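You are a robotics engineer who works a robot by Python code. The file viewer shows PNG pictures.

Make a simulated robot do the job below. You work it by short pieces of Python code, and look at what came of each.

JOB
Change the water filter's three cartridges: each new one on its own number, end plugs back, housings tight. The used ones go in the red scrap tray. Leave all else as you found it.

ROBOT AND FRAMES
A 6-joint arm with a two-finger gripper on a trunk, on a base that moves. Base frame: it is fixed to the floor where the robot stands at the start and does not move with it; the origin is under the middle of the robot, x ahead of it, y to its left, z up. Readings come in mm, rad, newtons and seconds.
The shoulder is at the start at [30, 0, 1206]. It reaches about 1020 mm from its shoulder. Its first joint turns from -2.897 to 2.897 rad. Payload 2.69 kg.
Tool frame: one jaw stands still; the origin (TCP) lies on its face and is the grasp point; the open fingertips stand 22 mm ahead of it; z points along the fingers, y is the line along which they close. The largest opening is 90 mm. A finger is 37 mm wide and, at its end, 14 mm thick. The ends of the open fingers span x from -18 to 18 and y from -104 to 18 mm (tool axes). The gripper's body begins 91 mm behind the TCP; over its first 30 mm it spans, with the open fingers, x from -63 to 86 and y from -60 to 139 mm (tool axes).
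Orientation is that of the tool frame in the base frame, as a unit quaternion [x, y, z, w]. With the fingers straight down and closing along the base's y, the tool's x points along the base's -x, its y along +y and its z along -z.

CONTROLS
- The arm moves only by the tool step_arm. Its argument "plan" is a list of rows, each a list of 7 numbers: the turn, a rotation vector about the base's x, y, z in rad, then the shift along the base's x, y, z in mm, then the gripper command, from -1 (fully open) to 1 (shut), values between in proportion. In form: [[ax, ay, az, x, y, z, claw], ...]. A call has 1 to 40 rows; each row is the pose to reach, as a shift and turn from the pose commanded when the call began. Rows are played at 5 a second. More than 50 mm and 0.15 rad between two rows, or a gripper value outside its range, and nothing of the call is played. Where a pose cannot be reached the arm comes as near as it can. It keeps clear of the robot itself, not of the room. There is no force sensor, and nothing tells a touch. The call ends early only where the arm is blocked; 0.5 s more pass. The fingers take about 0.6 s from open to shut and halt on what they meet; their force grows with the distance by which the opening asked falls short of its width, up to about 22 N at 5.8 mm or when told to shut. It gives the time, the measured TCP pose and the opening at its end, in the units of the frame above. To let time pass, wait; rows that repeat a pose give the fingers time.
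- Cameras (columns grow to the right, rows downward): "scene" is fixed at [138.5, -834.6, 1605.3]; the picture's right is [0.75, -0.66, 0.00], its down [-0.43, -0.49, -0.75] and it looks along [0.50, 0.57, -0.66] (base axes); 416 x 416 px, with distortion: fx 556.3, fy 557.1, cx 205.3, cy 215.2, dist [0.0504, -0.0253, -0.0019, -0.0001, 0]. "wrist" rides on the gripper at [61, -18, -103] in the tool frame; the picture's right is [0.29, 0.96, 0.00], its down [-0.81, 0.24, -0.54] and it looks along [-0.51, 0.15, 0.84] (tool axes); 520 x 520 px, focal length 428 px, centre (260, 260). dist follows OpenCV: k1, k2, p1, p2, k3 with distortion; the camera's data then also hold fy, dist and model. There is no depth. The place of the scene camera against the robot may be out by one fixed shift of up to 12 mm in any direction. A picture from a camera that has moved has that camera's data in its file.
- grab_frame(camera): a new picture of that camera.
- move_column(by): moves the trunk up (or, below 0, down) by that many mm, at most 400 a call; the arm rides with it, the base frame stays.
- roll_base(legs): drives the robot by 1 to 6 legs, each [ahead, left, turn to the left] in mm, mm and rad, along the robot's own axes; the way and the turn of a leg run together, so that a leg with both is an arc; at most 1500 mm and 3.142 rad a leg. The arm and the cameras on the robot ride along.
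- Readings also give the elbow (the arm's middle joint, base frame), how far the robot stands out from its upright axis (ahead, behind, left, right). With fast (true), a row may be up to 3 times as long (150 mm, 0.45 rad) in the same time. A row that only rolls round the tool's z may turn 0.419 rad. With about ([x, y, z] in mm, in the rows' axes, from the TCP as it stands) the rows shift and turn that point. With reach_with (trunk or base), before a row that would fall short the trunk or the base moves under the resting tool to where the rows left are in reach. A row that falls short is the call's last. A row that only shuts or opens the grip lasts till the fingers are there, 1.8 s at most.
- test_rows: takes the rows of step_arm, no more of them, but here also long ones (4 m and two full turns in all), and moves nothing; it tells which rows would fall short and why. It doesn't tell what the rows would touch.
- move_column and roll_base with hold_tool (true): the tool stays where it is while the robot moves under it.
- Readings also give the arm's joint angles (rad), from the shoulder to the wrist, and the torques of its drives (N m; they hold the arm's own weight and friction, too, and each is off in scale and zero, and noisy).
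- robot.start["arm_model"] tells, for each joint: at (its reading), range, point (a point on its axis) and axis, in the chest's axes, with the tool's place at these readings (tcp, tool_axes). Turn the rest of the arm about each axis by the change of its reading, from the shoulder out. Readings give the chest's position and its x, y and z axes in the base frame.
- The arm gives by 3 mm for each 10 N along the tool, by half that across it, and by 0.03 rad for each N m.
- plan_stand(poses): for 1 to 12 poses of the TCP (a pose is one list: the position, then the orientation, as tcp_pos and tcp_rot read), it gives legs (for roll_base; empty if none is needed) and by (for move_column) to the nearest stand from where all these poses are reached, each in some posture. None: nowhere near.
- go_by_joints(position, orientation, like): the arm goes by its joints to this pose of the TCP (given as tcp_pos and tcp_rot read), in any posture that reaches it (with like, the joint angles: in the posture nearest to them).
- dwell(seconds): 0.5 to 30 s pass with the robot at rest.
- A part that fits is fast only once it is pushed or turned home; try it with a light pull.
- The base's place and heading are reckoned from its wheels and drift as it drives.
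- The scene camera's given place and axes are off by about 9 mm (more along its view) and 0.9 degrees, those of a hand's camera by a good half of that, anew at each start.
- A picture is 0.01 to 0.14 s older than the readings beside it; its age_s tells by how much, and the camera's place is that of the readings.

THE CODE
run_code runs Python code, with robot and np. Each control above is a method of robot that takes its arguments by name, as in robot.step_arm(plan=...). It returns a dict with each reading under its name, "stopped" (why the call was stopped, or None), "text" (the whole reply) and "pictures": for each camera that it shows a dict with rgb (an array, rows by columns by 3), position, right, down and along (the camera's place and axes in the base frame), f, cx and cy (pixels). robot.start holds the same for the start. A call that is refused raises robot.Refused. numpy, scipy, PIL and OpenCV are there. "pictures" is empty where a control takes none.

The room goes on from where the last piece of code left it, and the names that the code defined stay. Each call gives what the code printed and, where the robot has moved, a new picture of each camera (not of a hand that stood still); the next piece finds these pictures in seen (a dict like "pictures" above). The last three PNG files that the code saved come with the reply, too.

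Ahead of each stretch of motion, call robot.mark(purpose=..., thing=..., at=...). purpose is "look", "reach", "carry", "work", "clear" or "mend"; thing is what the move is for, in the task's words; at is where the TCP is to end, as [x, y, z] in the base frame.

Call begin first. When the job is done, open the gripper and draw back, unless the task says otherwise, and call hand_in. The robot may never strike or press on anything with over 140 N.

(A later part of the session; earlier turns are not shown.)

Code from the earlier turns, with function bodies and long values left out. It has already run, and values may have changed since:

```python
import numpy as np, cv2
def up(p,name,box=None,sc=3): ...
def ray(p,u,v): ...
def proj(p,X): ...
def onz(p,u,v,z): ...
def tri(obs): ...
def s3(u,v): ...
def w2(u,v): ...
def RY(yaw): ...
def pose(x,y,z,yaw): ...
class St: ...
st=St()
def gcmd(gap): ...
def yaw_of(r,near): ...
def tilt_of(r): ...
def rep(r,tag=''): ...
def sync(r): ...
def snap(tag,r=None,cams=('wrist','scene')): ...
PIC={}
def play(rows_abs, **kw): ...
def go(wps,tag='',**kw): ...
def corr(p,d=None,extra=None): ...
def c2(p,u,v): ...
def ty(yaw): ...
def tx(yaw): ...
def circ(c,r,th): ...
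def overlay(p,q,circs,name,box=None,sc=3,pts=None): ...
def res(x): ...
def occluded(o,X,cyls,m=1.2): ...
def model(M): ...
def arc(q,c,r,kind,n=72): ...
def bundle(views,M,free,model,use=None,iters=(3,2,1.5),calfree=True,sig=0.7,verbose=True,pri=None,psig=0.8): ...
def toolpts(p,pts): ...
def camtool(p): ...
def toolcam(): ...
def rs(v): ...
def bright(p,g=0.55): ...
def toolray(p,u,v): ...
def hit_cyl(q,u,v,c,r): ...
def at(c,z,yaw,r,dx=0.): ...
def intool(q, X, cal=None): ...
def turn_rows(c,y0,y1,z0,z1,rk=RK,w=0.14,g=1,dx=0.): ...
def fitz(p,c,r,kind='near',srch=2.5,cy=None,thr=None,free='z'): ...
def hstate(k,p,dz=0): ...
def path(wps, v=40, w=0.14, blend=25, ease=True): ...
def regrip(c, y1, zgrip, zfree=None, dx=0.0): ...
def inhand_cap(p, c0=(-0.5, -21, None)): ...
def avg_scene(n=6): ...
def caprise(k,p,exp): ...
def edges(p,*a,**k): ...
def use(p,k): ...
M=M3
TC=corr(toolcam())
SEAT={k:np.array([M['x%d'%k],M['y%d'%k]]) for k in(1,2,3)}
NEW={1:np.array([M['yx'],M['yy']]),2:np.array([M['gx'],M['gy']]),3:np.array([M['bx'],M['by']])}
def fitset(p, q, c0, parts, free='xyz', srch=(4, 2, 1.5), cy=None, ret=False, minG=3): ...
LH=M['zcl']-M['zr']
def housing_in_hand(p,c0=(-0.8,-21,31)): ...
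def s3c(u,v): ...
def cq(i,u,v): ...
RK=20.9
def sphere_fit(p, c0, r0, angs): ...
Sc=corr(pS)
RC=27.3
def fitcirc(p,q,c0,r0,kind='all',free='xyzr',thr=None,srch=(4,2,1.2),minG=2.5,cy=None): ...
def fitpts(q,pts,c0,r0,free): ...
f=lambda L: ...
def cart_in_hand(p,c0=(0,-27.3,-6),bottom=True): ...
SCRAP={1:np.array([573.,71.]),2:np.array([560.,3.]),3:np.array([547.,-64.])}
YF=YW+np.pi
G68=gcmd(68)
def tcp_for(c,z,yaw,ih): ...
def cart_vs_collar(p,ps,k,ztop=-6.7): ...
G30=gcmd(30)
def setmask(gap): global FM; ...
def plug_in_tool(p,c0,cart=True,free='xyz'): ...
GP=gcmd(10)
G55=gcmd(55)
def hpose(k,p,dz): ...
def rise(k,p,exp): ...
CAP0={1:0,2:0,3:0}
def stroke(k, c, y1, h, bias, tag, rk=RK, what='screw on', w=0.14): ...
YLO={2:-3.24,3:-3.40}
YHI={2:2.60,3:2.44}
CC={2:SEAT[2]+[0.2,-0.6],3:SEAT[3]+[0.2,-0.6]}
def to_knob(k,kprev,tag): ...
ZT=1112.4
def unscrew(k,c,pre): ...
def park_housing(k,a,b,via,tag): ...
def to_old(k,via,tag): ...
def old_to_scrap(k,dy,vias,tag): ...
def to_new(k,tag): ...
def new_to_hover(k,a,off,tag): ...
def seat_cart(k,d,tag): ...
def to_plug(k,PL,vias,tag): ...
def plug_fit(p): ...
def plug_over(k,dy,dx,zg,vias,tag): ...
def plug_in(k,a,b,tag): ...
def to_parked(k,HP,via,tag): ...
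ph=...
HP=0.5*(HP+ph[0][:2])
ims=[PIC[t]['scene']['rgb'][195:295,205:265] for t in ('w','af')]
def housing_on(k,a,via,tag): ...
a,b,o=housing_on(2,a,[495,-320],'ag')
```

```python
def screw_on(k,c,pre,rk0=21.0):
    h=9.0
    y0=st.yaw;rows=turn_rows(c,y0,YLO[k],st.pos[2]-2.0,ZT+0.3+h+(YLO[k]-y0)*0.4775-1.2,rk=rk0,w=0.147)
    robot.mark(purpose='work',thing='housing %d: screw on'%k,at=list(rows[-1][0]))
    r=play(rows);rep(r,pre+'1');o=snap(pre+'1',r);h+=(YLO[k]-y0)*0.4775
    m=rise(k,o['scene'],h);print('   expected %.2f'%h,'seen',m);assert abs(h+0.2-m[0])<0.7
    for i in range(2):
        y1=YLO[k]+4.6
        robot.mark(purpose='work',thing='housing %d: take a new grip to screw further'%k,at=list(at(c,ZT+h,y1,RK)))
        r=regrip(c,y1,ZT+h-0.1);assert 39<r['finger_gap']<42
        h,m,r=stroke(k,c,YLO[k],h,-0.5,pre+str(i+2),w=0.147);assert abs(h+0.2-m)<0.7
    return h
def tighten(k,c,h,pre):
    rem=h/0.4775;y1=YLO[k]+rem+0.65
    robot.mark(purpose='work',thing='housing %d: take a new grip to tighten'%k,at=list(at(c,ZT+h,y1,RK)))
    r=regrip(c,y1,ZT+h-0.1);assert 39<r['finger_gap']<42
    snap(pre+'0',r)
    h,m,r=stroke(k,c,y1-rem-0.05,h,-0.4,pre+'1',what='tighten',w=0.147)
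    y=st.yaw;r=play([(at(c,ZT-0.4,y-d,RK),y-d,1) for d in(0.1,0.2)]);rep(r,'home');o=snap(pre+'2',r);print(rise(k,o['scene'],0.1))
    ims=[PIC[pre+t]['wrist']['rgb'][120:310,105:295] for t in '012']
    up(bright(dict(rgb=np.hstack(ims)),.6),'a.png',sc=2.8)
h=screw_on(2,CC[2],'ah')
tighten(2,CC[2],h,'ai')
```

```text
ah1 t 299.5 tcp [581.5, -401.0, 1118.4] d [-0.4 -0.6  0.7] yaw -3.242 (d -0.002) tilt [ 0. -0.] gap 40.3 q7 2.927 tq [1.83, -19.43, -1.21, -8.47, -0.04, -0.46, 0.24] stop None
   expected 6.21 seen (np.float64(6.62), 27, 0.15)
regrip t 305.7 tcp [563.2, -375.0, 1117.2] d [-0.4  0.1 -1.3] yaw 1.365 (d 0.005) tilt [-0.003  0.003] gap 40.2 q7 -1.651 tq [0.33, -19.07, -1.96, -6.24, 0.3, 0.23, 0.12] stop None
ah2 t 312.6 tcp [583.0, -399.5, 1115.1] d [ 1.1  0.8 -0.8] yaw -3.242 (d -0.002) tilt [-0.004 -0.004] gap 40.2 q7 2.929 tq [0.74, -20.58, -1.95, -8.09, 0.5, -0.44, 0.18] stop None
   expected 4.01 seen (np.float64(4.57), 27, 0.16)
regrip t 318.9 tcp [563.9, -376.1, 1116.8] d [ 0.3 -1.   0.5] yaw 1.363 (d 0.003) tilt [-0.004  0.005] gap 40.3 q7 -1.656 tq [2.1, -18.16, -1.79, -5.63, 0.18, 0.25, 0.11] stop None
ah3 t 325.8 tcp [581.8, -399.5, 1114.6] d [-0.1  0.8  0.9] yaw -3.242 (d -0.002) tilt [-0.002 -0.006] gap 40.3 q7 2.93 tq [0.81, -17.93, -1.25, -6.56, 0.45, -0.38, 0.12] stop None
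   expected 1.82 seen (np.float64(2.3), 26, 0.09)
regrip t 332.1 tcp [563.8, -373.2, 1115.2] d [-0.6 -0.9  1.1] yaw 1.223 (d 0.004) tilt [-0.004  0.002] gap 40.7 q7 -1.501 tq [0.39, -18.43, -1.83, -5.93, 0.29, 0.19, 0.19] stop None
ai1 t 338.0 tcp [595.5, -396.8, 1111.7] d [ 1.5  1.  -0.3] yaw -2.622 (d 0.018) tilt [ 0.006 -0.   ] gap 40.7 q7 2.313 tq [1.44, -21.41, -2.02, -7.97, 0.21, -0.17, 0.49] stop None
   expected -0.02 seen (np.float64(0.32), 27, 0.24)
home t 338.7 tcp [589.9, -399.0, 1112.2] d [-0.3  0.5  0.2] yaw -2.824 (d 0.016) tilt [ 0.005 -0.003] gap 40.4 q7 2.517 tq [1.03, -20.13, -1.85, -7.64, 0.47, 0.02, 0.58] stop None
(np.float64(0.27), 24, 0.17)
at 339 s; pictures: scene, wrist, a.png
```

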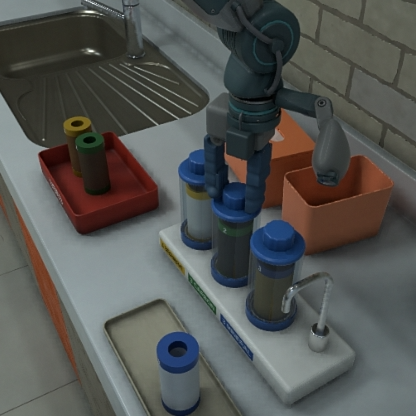

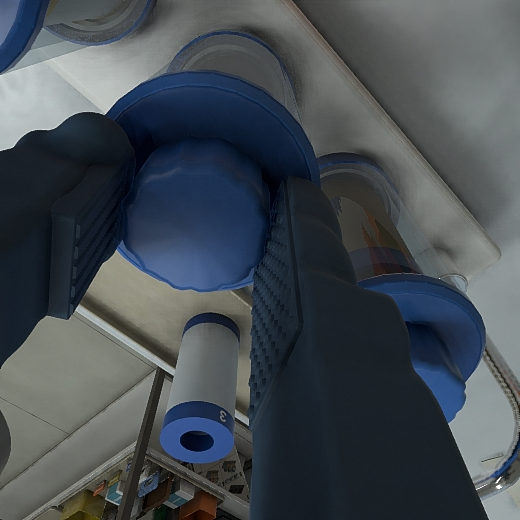

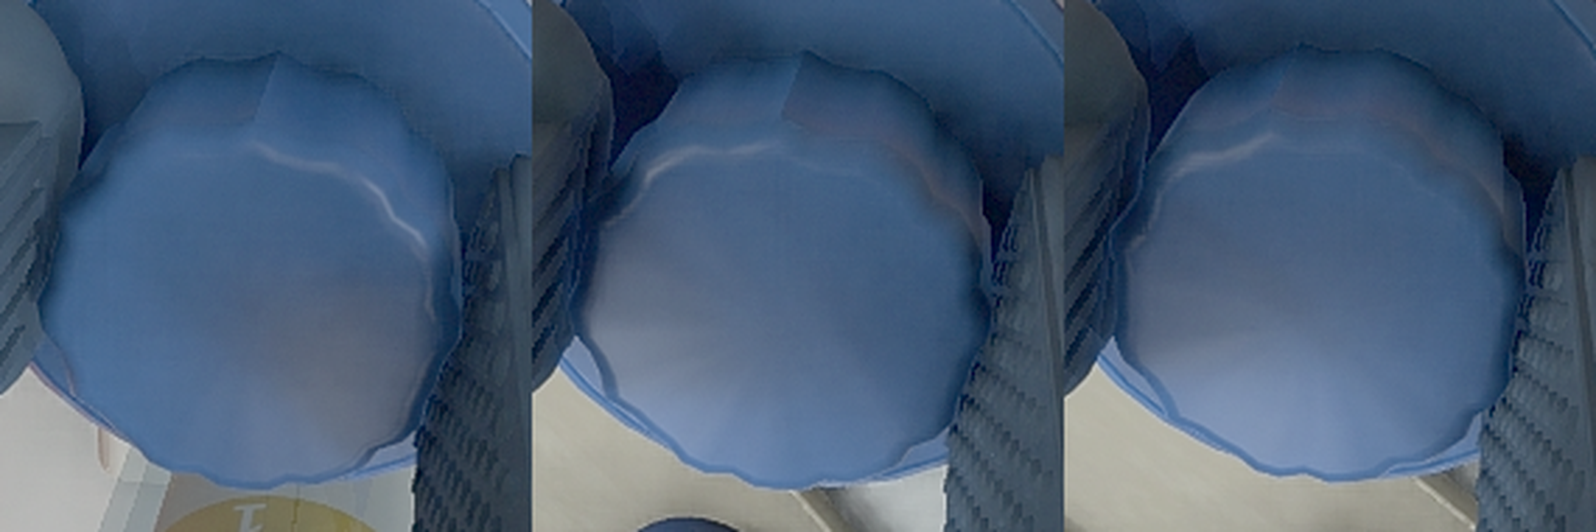

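```python
CC[3]=SEAT[3]+[0,0]
a,o=to_knob(3,2,'aj')
print(rise(1,o['scene'],0.1),rise(2,o['scene'],0.1),rise(3,o['scene'],0.1))
up(bright(o['wrist'],.8),'b.png',sc=2)
```

```text
knob t 341.9 tcp [561.7, -500.3, 1114.4] d [-0.3  0.3 -0.1] yaw -3.400 (d -0.000) tilt [-0.002 -0.002] gap 55.2 q7 2.913 tq [0.5, -20.29, -1.52, -7.44, 0.08, -0.03, 0.09] stop None
(array([ -1.337, -23.517,  34.122]), 68, 0.56) (array([ -3.172, -23.354, 172.128]), 29, 0.15)
(np.float64(0.19), 22, 0.05) (np.float64(0.32), 26, 0.23) (np.float64(0.01), 27, 0.26)
at 342 s; pictures: scene, wrist, b.png
```

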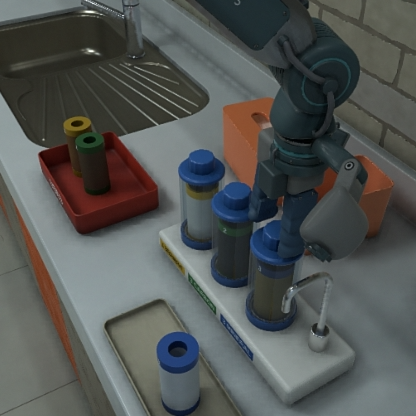

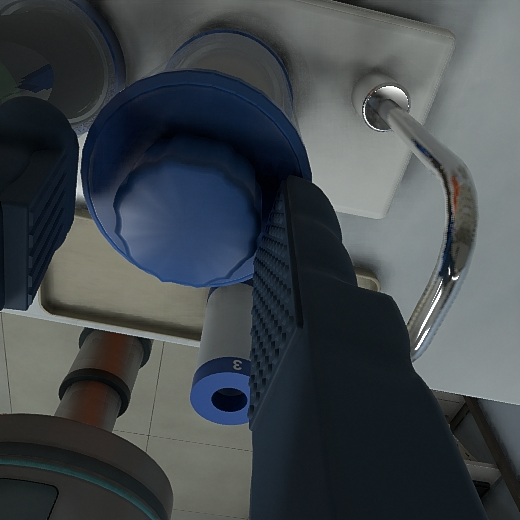

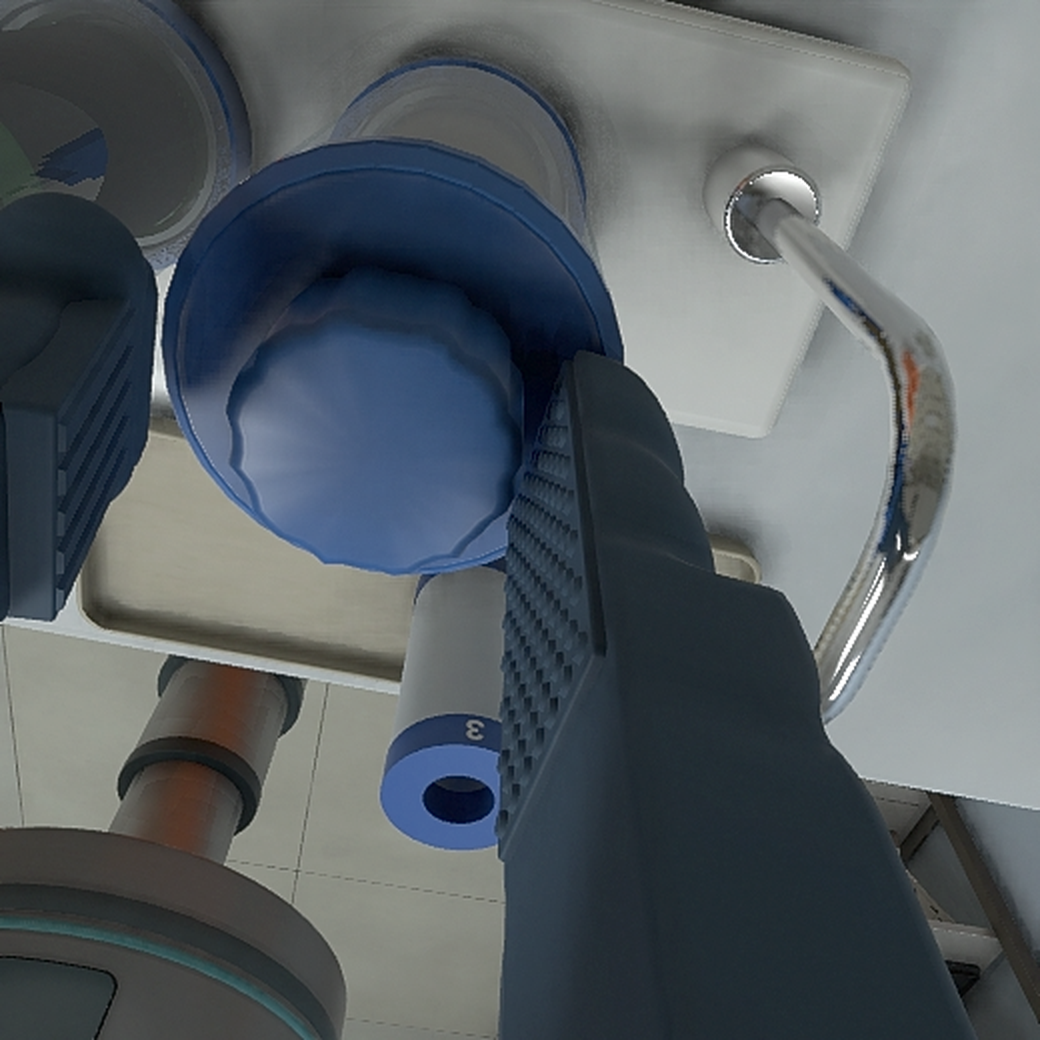

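```python
for t in ('0','A','u','aj'):
    p=PIC[t]['scene']
    print(t,[round(fitcirc(p,Sc,(*SEAT[k],M['zr']+.2),M['rr'],'near',free='z',thr=(-1.2,0.1),srch=(1.5,1))[0][2]-M['zr'],2) for k in(1,2,3)])
Wq=corr(PIC['aj']['wrist'])
print('tap bend',tri([(Sc,975/3-.33,830/3-.33),(Wq,922/2,440/2)]),'spout',tri([(Sc,880/3-.33,868/3-.33),(Wq,850/2,655/2)]))
print('collar',tri([(Sc,959/3-.33,990/3-.33),(Wq,772/2,216/2)]))
```

```text
0 [np.float64(0.23), np.float64(0.25), np.float64(0.31)]
A [np.float64(0.21), np.float64(0.25), np.float64(0.32)]
u [np.float64(0.52), np.float64(0.42), np.float64(0.44)]
aj [np.float64(0.65), np.float64(0.46), np.float64(0.48)]
tap bend (array([ 564.739, -563.48 , 1091.284]), [0.2, 0.2]) spout (array([ 518.753, -557.477, 1094.768]), [4.6, 4.6])
collar (array([ 574.172, -565.048,  976.974]), [0.1, 0.1])
at 342 s; pictures: none, as the robot has not moved
```

```python
CC[3]=np.array([567.6,-478.2])
o,a,b=unscrew(3,CC[3],'ak')
up(bright(o['scene'],.7),'c.png',box=(215,180,345,345),sc=6)
```

```text
grip t 342.8 tcp [562.2, -497.9, 1112.5] d [-0.1  0.5  0.1] yaw -3.400 (d -0.000) tilt [-0.004  0.001] gap 40.2 q7 2.915 tq [1.63, -19.38, -1.62, -8.15, -0.19, -0.23, 0.18] stop None
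ak1 t 351.9 tcp [555.0, -493.9, 1116.3] d [0.9 0.3 0.8] yaw 2.437 (d -0.003) tilt [-0.004  0.001] gap 40.2 q7 -2.918 tq [0.91, -20.86, -1.77, -6.12, 0.09, 0.51, 0.01] stop None
   expected 2.79 seen (np.float64(2.72), 26, 0.12)
regrip t 357.9 tcp [586.0, -486.9, 1114.8] d [-0.6 -0.1 -0.2] yaw -1.998 (d -0.002) tilt [ 0.001 -0.004] gap 40.5 q7 1.555 tq [1.08, -21.68, -1.8, -8.12, 0.1, -0.37, 0.12] stop None
ak2 t 364.7 tcp [555.9, -493.4, 1116.9] d [ 1.8  0.8 -0.7] yaw 2.441 (d 0.001) tilt [-0.004  0.001] gap 40.5 q7 -2.918 tq [0.84, -21.93, -1.98, -8.22, 0.22, -0.03, 0.09] stop None
   expected 4.91 seen (np.float64(4.89), 27, 0.15)
regrip t 370.9 tcp [586.9, -486.1, 1116.7] d [ 0.3  0.7 -0.4] yaw -1.998 (d -0.002) tilt [-0.001  0.002] gap 40.5 q7 1.546 tq [0.97, -21.26, -1.69, -9.61, -0.06, -0.6, 0.09] stop None
ak3 t 377.6 tcp [555.4, -493.7, 1119.2] d [ 1.3  0.5 -0.5] yaw 2.437 (d -0.003) tilt [-0.007 -0.002] gap 40.5 q7 -2.916 tq [0.47, -22.64, -1.25, -8.45, 0.11, -0.01, 0.09] stop None
   expected 7.03 seen (np.float64(6.87), 26, 0.18)
regrip t 384.1 tcp [586.5, -486.4, 1120.3] d [-0.1  0.4  1.1] yaw -1.994 (d 0.003) tilt [-0.004 -0.001] gap 40.3 q7 1.553 tq [0.74, -20.42, -1.11, -8.03, 0.04, -0.42, 0.11] stop None
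ak4 t 390.9 tcp [554.9, -494.7, 1123.8] d [ 0.8 -0.5 -0.5] yaw 2.437 (d -0.003) tilt [-0.003 -0.003] gap 40.3 q7 -2.915 tq [0.91, -20.13, -1.03, -7.62, 0.09, -0.04, 0.21] stop None
   expected 9.14 seen (np.float64(11.05), 27, 0.18)
cap side 0.4 away -0.4 (30 0.14) | ring side 2.3 away -2.7 (28 0.19)
(array([ -1.653, -21.238,  32.107]), 63, 0.53) (array([ -2.98 , -21.237, 170.113]), 30, 0.12)
at 391 s; pictures: scene, wrist, c.png
```

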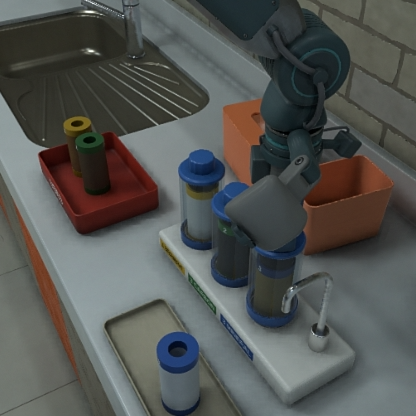

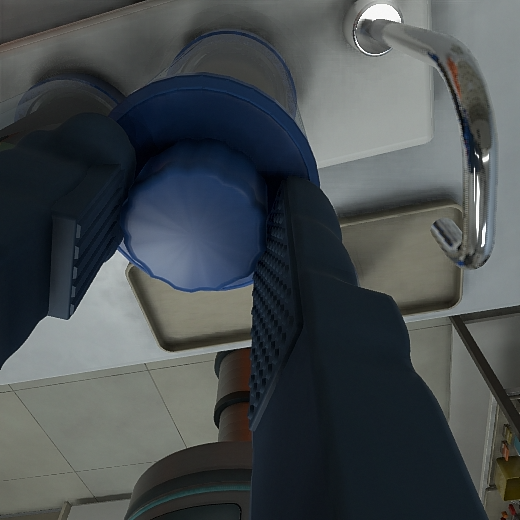

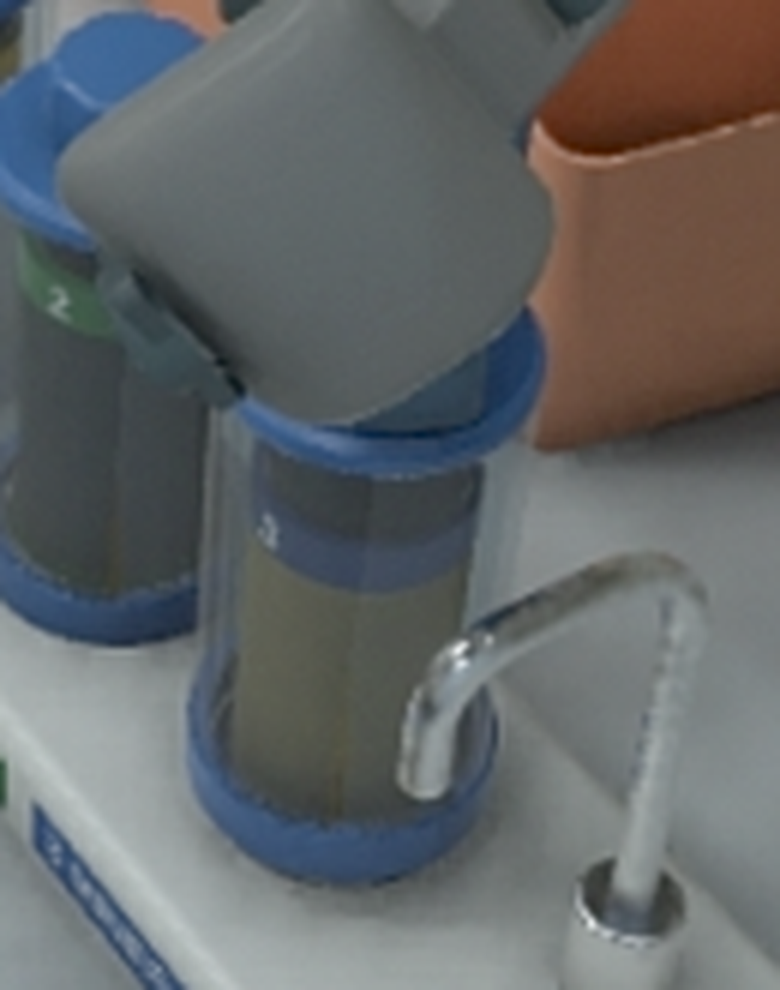

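```python
HP,o=park_housing(3,a,b,[485,-425],'al')
r=st.last
assert abs(r['tcp_pos'][2]-st.pos[2])<3
t_,o=to_old(3,[485,-445],'am')
a=fitset(o['wrist'],TC,(-1,-28,-10.2),[(0,24,'far',None),(4,27,'near',None),(-15,7.7,'far',None)],free='xy',srch=(4,2,1.2),minG=1.5);print(a)
overlay(bright(o['wrist'],.7),TC,[(a[0],24),(a[0]+[0,0,4],27)],'b.png',box=(0,0,400,400),sc=2.5)
```

```text
park t 396.0 tcp [435.9, -212.1, 1070.2] d [-0.8 -0.3  0.4] yaw 1.408 (d 0.001) tilt [0.    0.003] gap 40.3 q7 -1.396 tq [1.16, -13.92, -1.59, -4.9, 0.17, 0.0, 0.09] stop None
(array([ -1.64 , -21.167,  31.762]), 62, 0.41) (array([ -1.148, -21.071, 169.768]), 26, 0.19)
parked at [ 457.435 -213.799]
cart t 400.4 tcp [542.2, -476.3, 1052.9] d [ 2.2 -2.1  0.9] yaw 1.408 (d 0.001) tilt [-0.004  0.005] gap 68.5 q7 -1.874 tq [1.37, -19.08, -1.45, -7.5, 0.39, -0.43, 0.02] stop None
(array([  0.17 , -29.295,  -9.627]), 47, 0.25) (array([ -0.089, -29.535,  -5.627,  27.   ]), 6, 0.25)
(array([ -2.13 , -27.432, -10.2  ]), 149, 0.24)
at 400 s; pictures: scene, wrist, b.png
```

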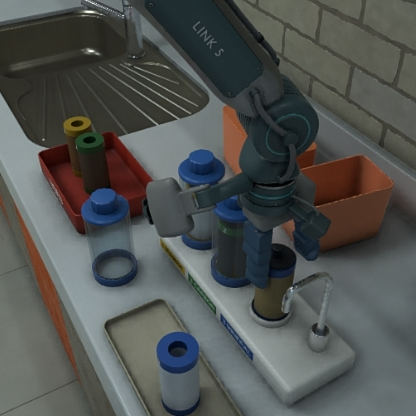

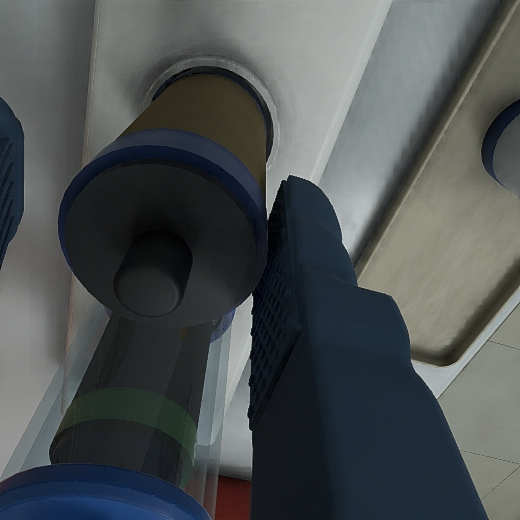

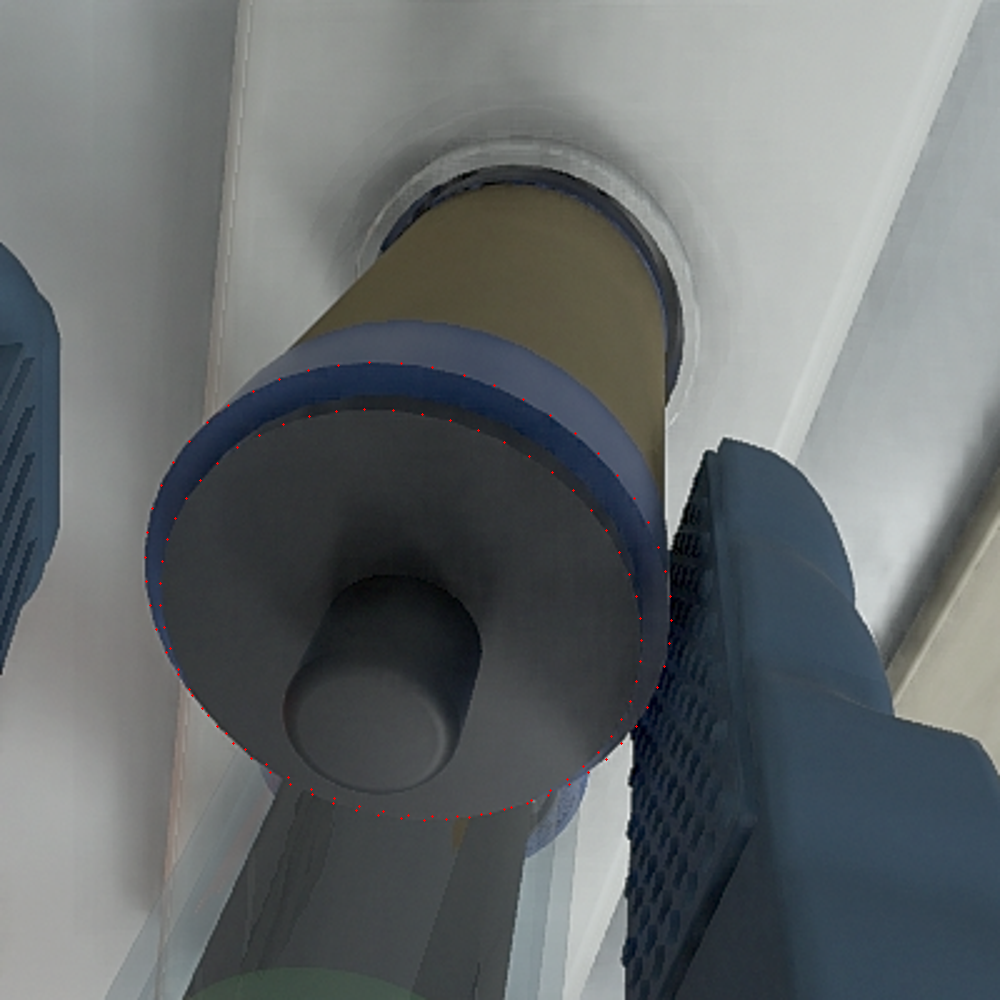

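```python
st_shift=tx(YF)*(-1.2)
def old_to_scrap(k,dy,vias,tag,extra=0):
    p=st.pos-ty(YF)*dy+extra
    r=play([(p,YF,gcmd(58)),(p,YF,1),(p,YF,1)]);rep(r,'grip');assert 52<r['finger_gap']<56
    ih=np.array([-0.8,-27.1])
    pk=tcp_for(SCRAP[k],1013,YF,ih)
    robot.mark(purpose='carry',thing='used cartridge %d to the red scrap tray'%k,at=list(pk))
    w=[(np.r_[p[:2],1135],YF,1)]+[(tcp_for(v[:2],v[2],YF,ih),YF,1) for v in vias]+[(np.r_[pk[:2],1120],YF,1),(np.r_[pk[:2],1028],YF,1),(pk,YF,1)]
    r=go(w,'scrap',v=36,blend=[30]+[35]*len(vias)+[35,6])
    o=snap(tag,r);a=fitset(o['wrist'],TC,(-1,-27.2,-10.2),[(0,24,'far',None),(4,27,'near',None),(-15,7.7,'far',None)],free='xy',srch=(4,2,1.2),minG=1.5);print(a)
    c=np.array(r['tcp_pos'][:2])*0.5+st.pos[:2]*0.5+(tx(YF)*a[0][0]+ty(YF)*a[0][1])[:2];print('plug at',c)
    return c,o
PL,o=old_to_scrap(3,0.4,[(500,-435,1203),(518,-150,1205)],'an',extra=st_shift)
up(bright(o['wrist'],.7),'a.png',sc=1.6)
r=st.last
assert abs(r['tcp_pos'][2]-st.pos[2])<3 and 52<r['finger_gap']<56
def to_new3(tag):
    k=3;y=st.yaw;p0=st.pos.copy()
    robot.mark(purpose='clear',thing='used cartridge 3',at=list(p0+ty(y)*4+[0,0,60]))
    play([(p0+[0,0,-0.5],y,G68),(p0+ty(y)*2+[0,0,-0.5],y,G68)])
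    pg=at(NEW[k],1013,YF,RC+1.8)
    robot.mark(purpose='reach',thing='new cartridge 3',at=list(pg))
    r=go([(p0+ty(y)*4+[0,0,95],y,G68),(np.array([480,-150,1122.]),YF,G68),(np.array([425,-300,1120.]),YF,G68),(at(NEW[k],1092,YF,32.5),YF,G68),(at(NEW[k],1020,YF,31.5),YF,G68),(pg,YF,G68)],'new',v=40,blend=[28,50,60,30,4])
    o=snap(tag,r)
    a=fitcirc(o['wrist'],TC,(0,-28.5,-6),27,free='xyz');print(a,fitcirc(o['wrist'],TC,(0,-28.5,-6),12.3,free='xyz'))
    up(bright(o['wrist'],.8),'b.png',sc=2)
    return a[0]
a=to_new3('ao')
```

```text
grip t 401.9 tcp [542.6, -472.6, 1052.6] d [2.  0.4 0.6] yaw 1.408 (d 0.001) tilt [-0.002 -0.001] gap 54.0 q7 -1.864 tq [0.41, -19.61, -1.45, -6.22, 0.42, 0.2, 0.1] stop None
scrap t 407.2 tcp [521.3, -61.5, 1013.9] d [ 1.2 -1.1  0.9] yaw 1.408 (d 0.001) tilt [-0.006  0.001] gap 54.0 q7 -1.103 tq [0.74, -19.43, -1.97, -5.57, 0.26, 0.01, 0.14] stop None
(array([ -2.271, -27.397, -10.2  ]), 114, 0.19)
plug at [548.117 -63.168]
new t 412.9 tcp [358.0, -479.6, 1014.7] d [ 0.5 -0.2  1.7] yaw 1.405 (d -0.001) tilt [-0.003  0.003] gap 67.8 q7 -2.075 tq [0.74, -15.93, -1.53, -3.74, 0.21, 0.05, 0.18] stop None
(array([ -1.216, -27.733,  -5.542,  27.   ]), 100, 0.09) (array([ -0.41 , -27.626,  -6.827,  12.3  ]), 120, 0.05)
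at 413 s; pictures: scene, wrist, a.png, b.png
```

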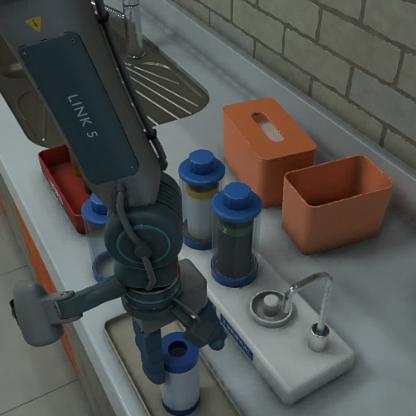

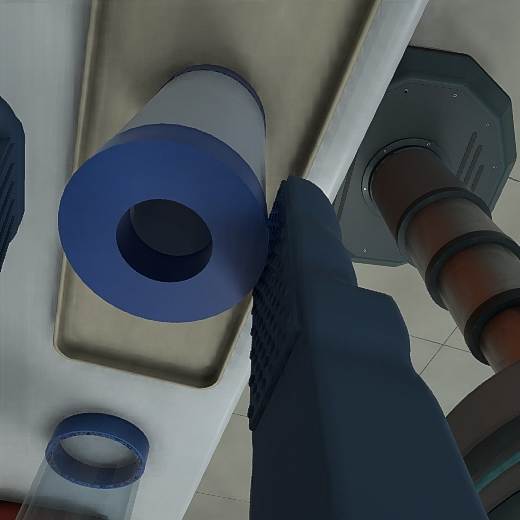

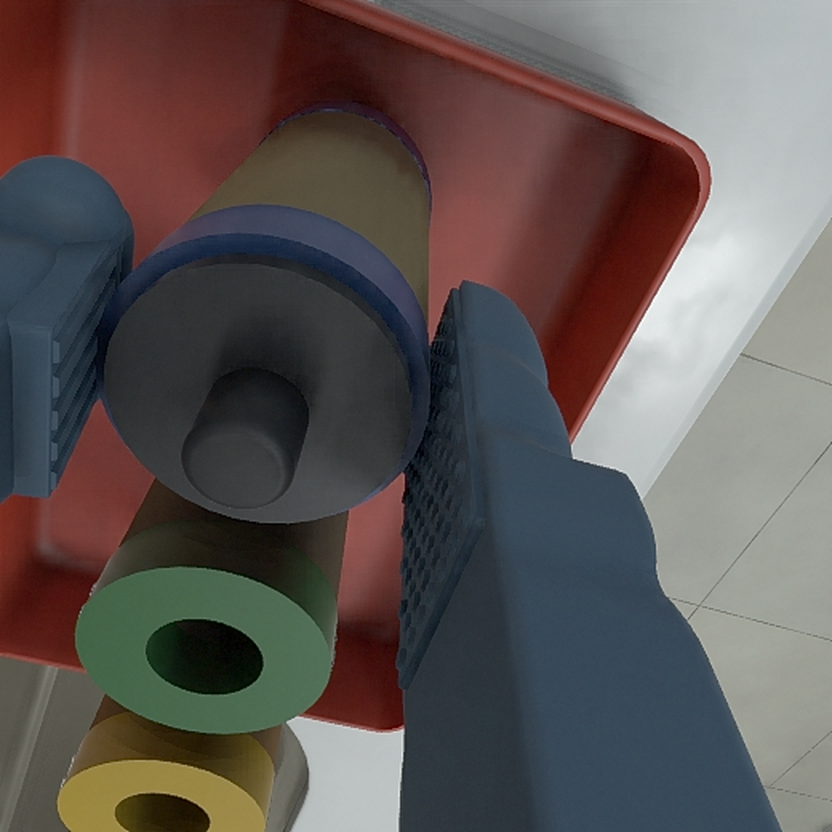

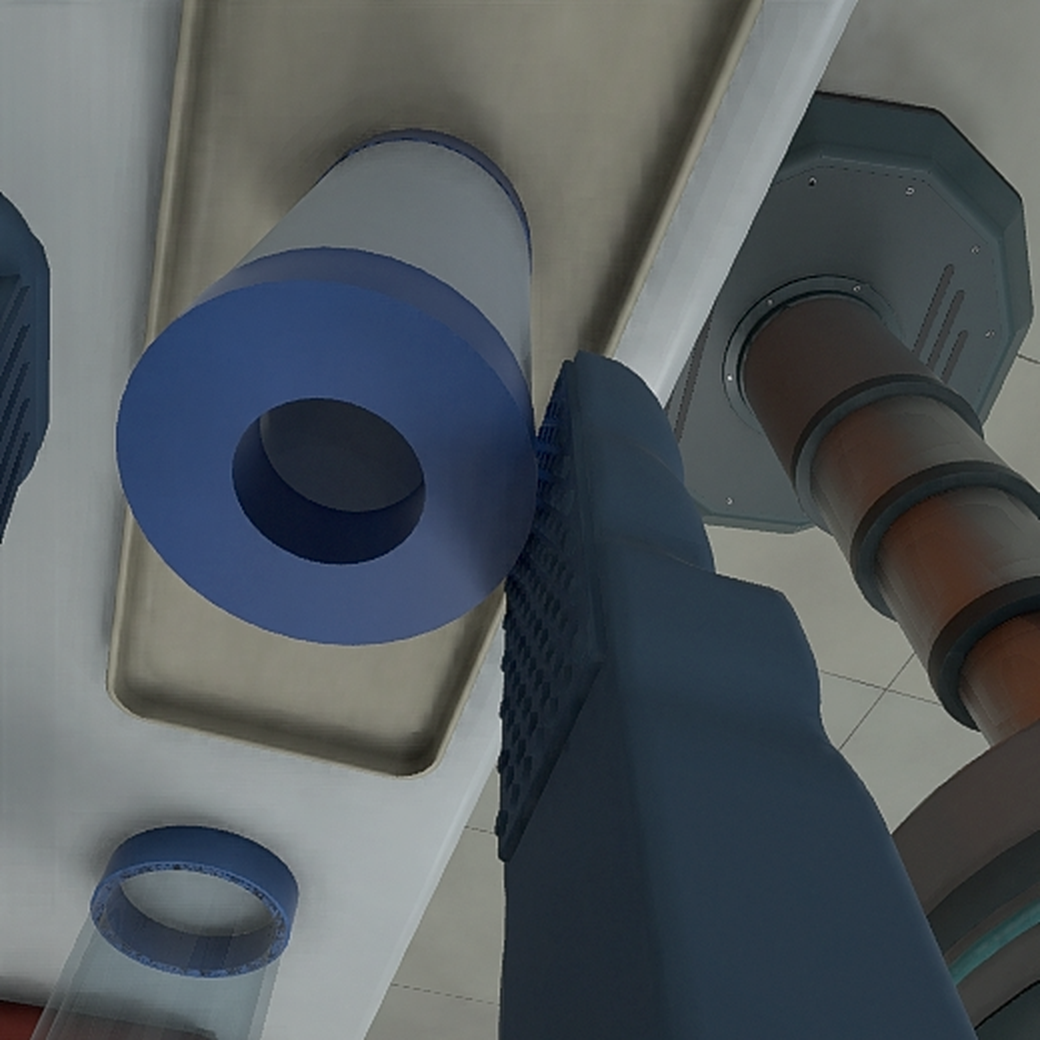

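```python
t_,b_,c_=new_to_hover(3,a,np.array([-0.9,0.2]),'ap')
p=PIC['ap1']['wrist'];hh=fitcirc(p,TC,(-.5,-26.8,-7),12.3,free='xyz',minG=1.5);print(hh)
print(fitcirc(p,TC,(-.5,-26.8,hh[0][2]+1.1+114.5),27,'near',free='xy',srch=(3,1.5,1)))
up(bright(PIC['ap1']['scene'],.7),'c.png',box=(215,190,345,345),sc=6)
```

```text
grip t 414.0 tcp [358.9, -480.1, 1014.8] d [ 0.7 -0.6  1.8] yaw 1.409 (d 0.003) tilt [-0.004  0.005] gap 53.9 q7 -2.084 tq [0.44, -16.25, -1.66, -3.35, 0.24, -0.15, 0.08] stop None
(array([ -1.427, -27.215,  -6.041,  27.   ]), 34, 0.1)
hover t 416.6 tcp [541.9, -475.4, 1089.1] d [ 2.  -0.2 -0.9] yaw 1.409 (d 0.003) tilt [-0.001  0.002] gap 53.9 q7 -1.874 tq [1.29, -19.42, -1.24, -7.56, 0.25, -0.07, 0.11] stop None
top (array([ -1.537, -27.221,   8.37 ,  27.   ]), 34, 0.08) 
foot (array([ -3.04 , -27.244, 122.87 ,  27.   ]), 26, 0.25) 
collar (array([ -1.637, -26.088, 136.5  ,  29.2  ]), 40, 0.11) 
scene foot - seat [-1.46  -2.845] (22, 0.18)
(array([ -0.689, -27.129,  -7.113,  12.3  ]), 120, 0.06)
(array([ -1.072, -27.306, 108.487,  27.   ]), 38, 0.07)
at 417 s; pictures: scene, wrist, a.png, c.png
```

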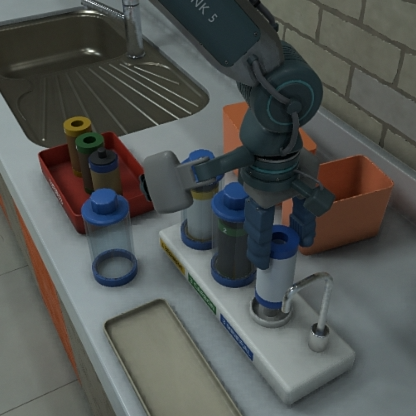

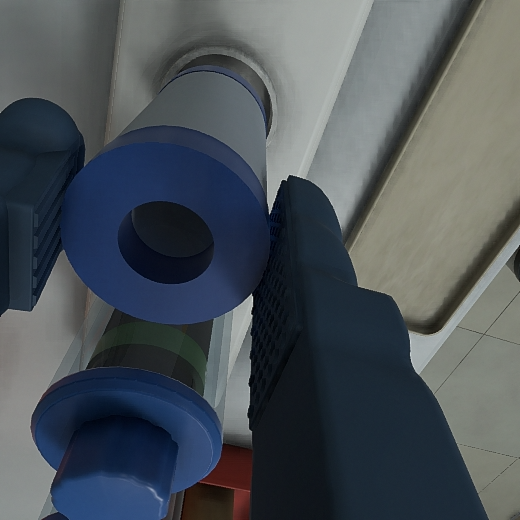

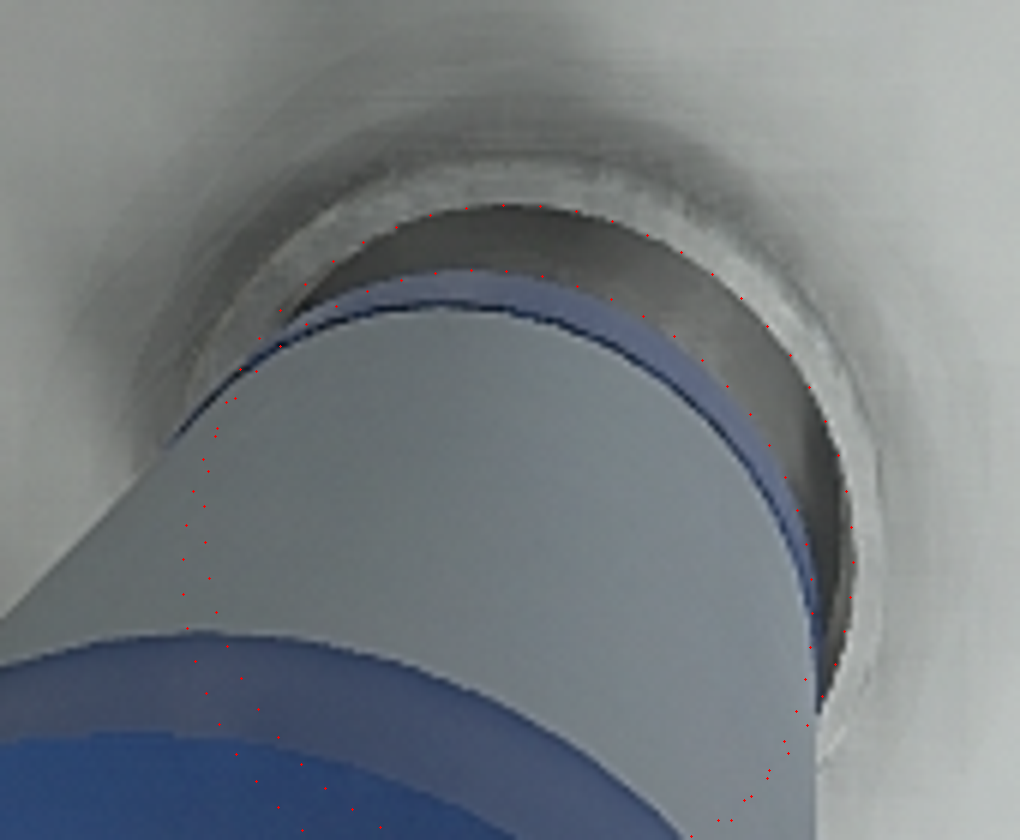

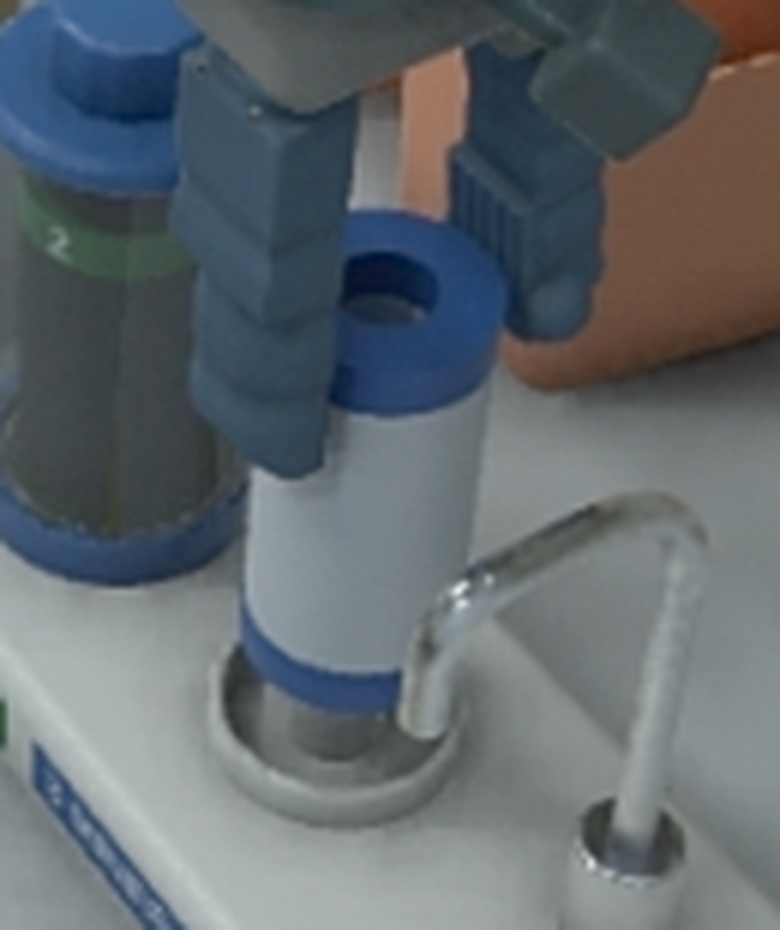

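```python
o,z=seat_cart(3,(-0.4,0.7),'aq')
ims=[PIC[t]['scene']['rgb'][235:335,242:305] for t in ('al','aq')]
up(bright(dict(rgb=np.hstack(ims)),.7),'a.png',sc=9)
```

```text
seat t 418.1 tcp [540.4, -474.5, 1052.0] d [1.2 0.2 3. ] yaw 1.409 (d 0.003) tilt [0.001 0.006] gap 53.9 q7 -1.88 tq [1.97, -16.24, -1.89, -4.39, -0.16, -0.16, 0.14] stop None
(array([ -0.699, -27.146,  -7.126,  12.3  ]), 120, 0.06)
top (array([ 567.841, -478.425, 1058.273,   12.3  ]), 97, 0.18)
at 418 s; pictures: scene, wrist, b.png, a.png
```

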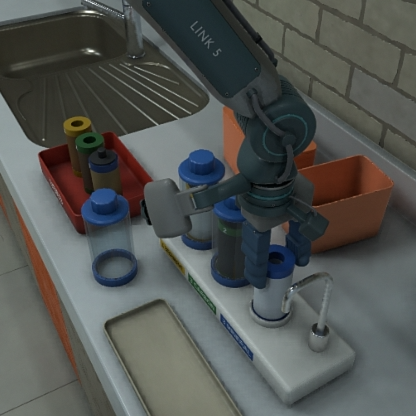

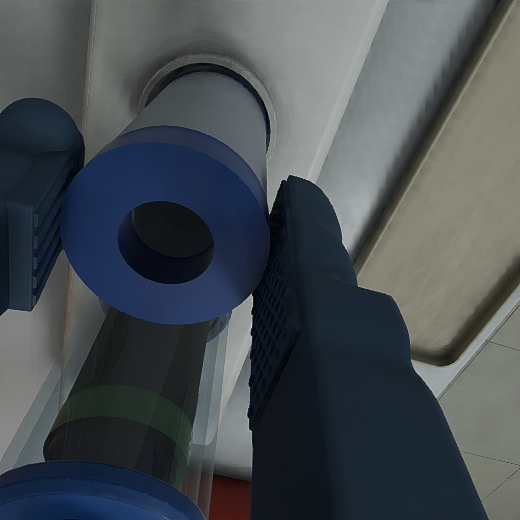

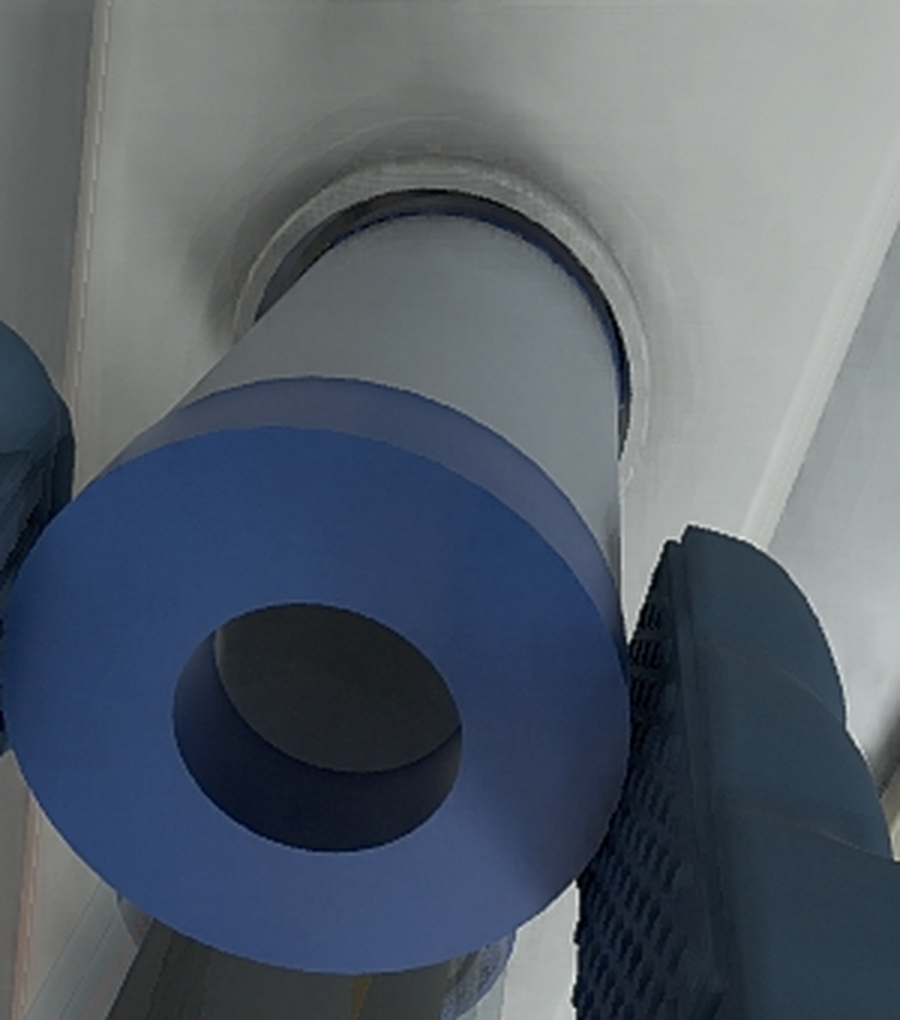

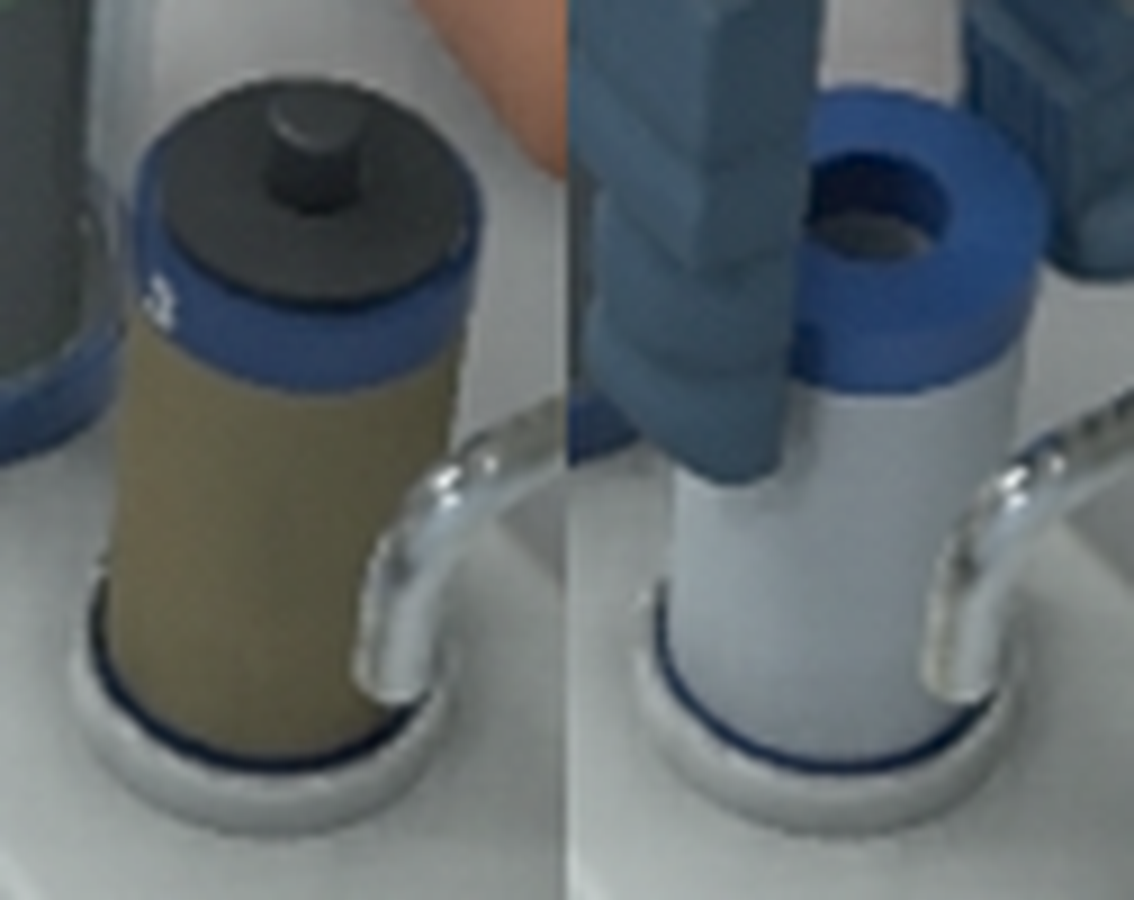

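```python
a=to_plug(3,PL,[(537,-390,1156),(536,-215,1155)],'ar')
p=PIC['ar']['wrist']
print(fitcirc(p,TC,(0,-11.5,28),27,free='xy',thr=(-1.0,1.0),srch=(3,1.2),minG=1.2))
```

```text
plug t 423.4 tcp [538.0, -62.2, 1046.4] d [ 1.7 -1.  -2.6] yaw 1.409 (d 0.003) tilt [0.002 0.007] gap 30.1 q7 -1.115 tq [0.84, -18.55, -1.19, -6.05, 0.23, -0.09, 0.13] stop None
(array([  1.173, -10.612,  23.114]), 63, 0.3)
(array([ -0.707, -11.9  ,  28.   ,  27.   ]), 16, 0.21)
at 423 s; pictures: scene, wrist, b.png
```

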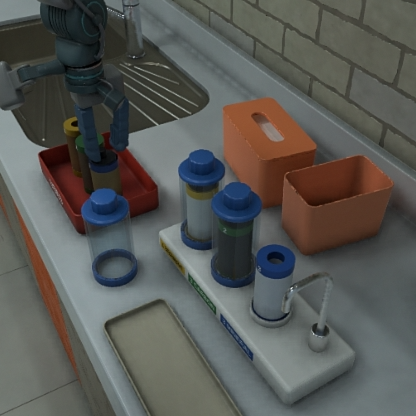

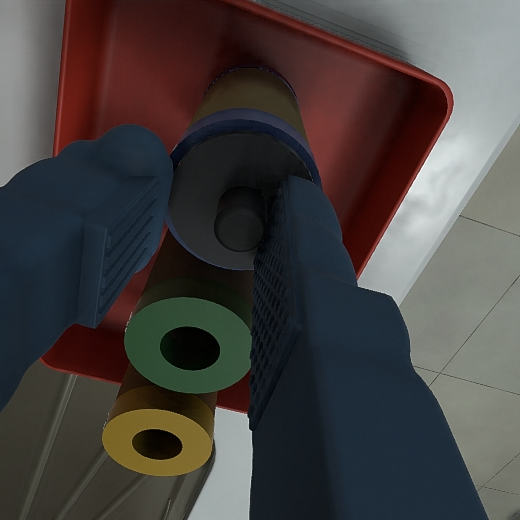

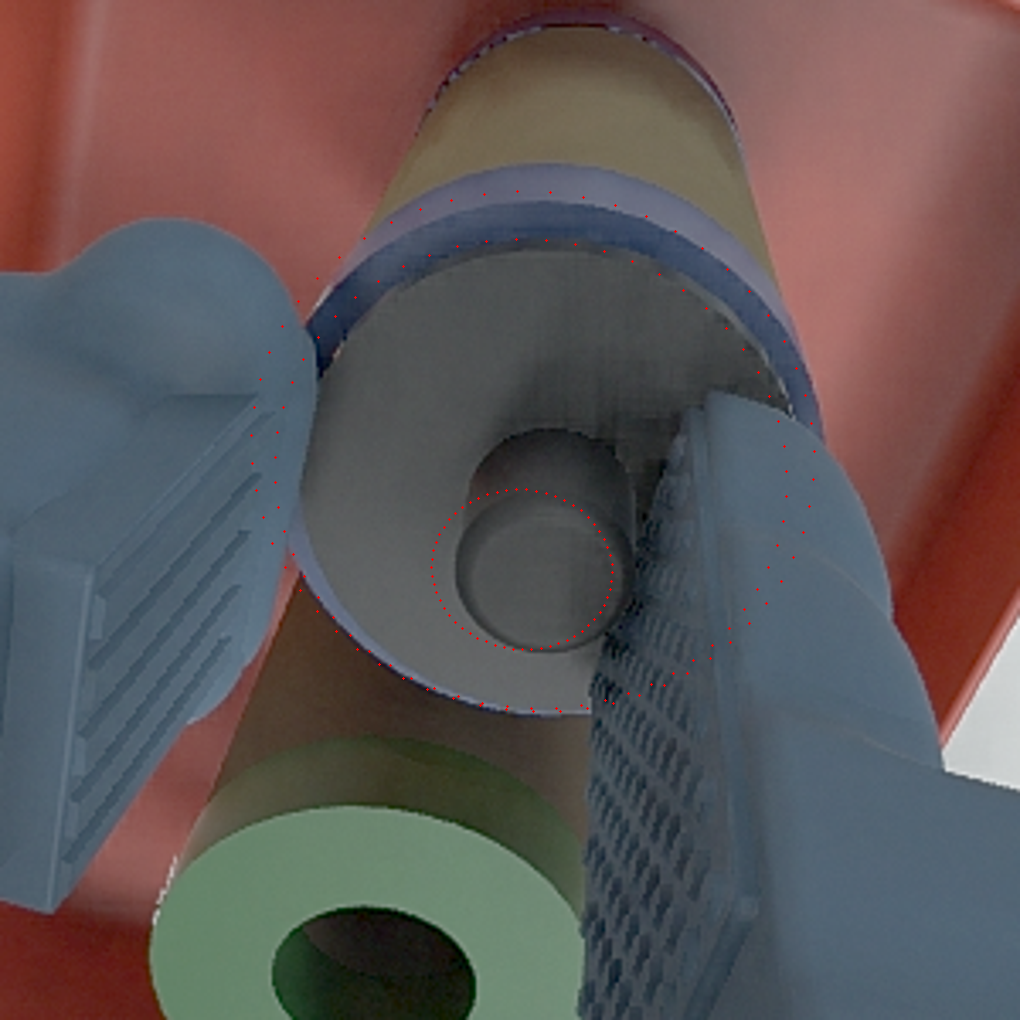

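```python
a=fitset(p,TC,(0.3,-8.5,24),[(4,24,'near',None),(0,24,'far',None),(-15.3,7.7,'far',None),(4,27,'near',(-1,1))],srch=(2,1.2,1.0),minG=1.2);print(a)
for t,c0 in (('ac',(0.2,-11,24)),('g',(-0.6,-11.2,23.4))):
    print(t,fitset(PIC[t]['wrist'],TC,c0,[(4,24,'near',None),(0,24,'far',None),(-15.3,7.7,'far',None),(4,27,'near',(-1,1))],srch=(2,1.2,1.0),minG=1.2))
overlay(bright(p,.55),TC,[(a[0],24),(a[0]+[0,0,4],27),(a[0]-[0,0,15.3],7.7)],'b.png',box=(80,60,380,360),sc=3.4)
```

```text
(array([ 0.382, -8.526, 24.713]), 120, 0.13)
ac (array([ -0.804, -11.   ,  25.362]), 123, 0.14)
g (array([ -0.744, -11.277,  23.854]), 155, 0.16)
at 423 s; pictures: b.png
```

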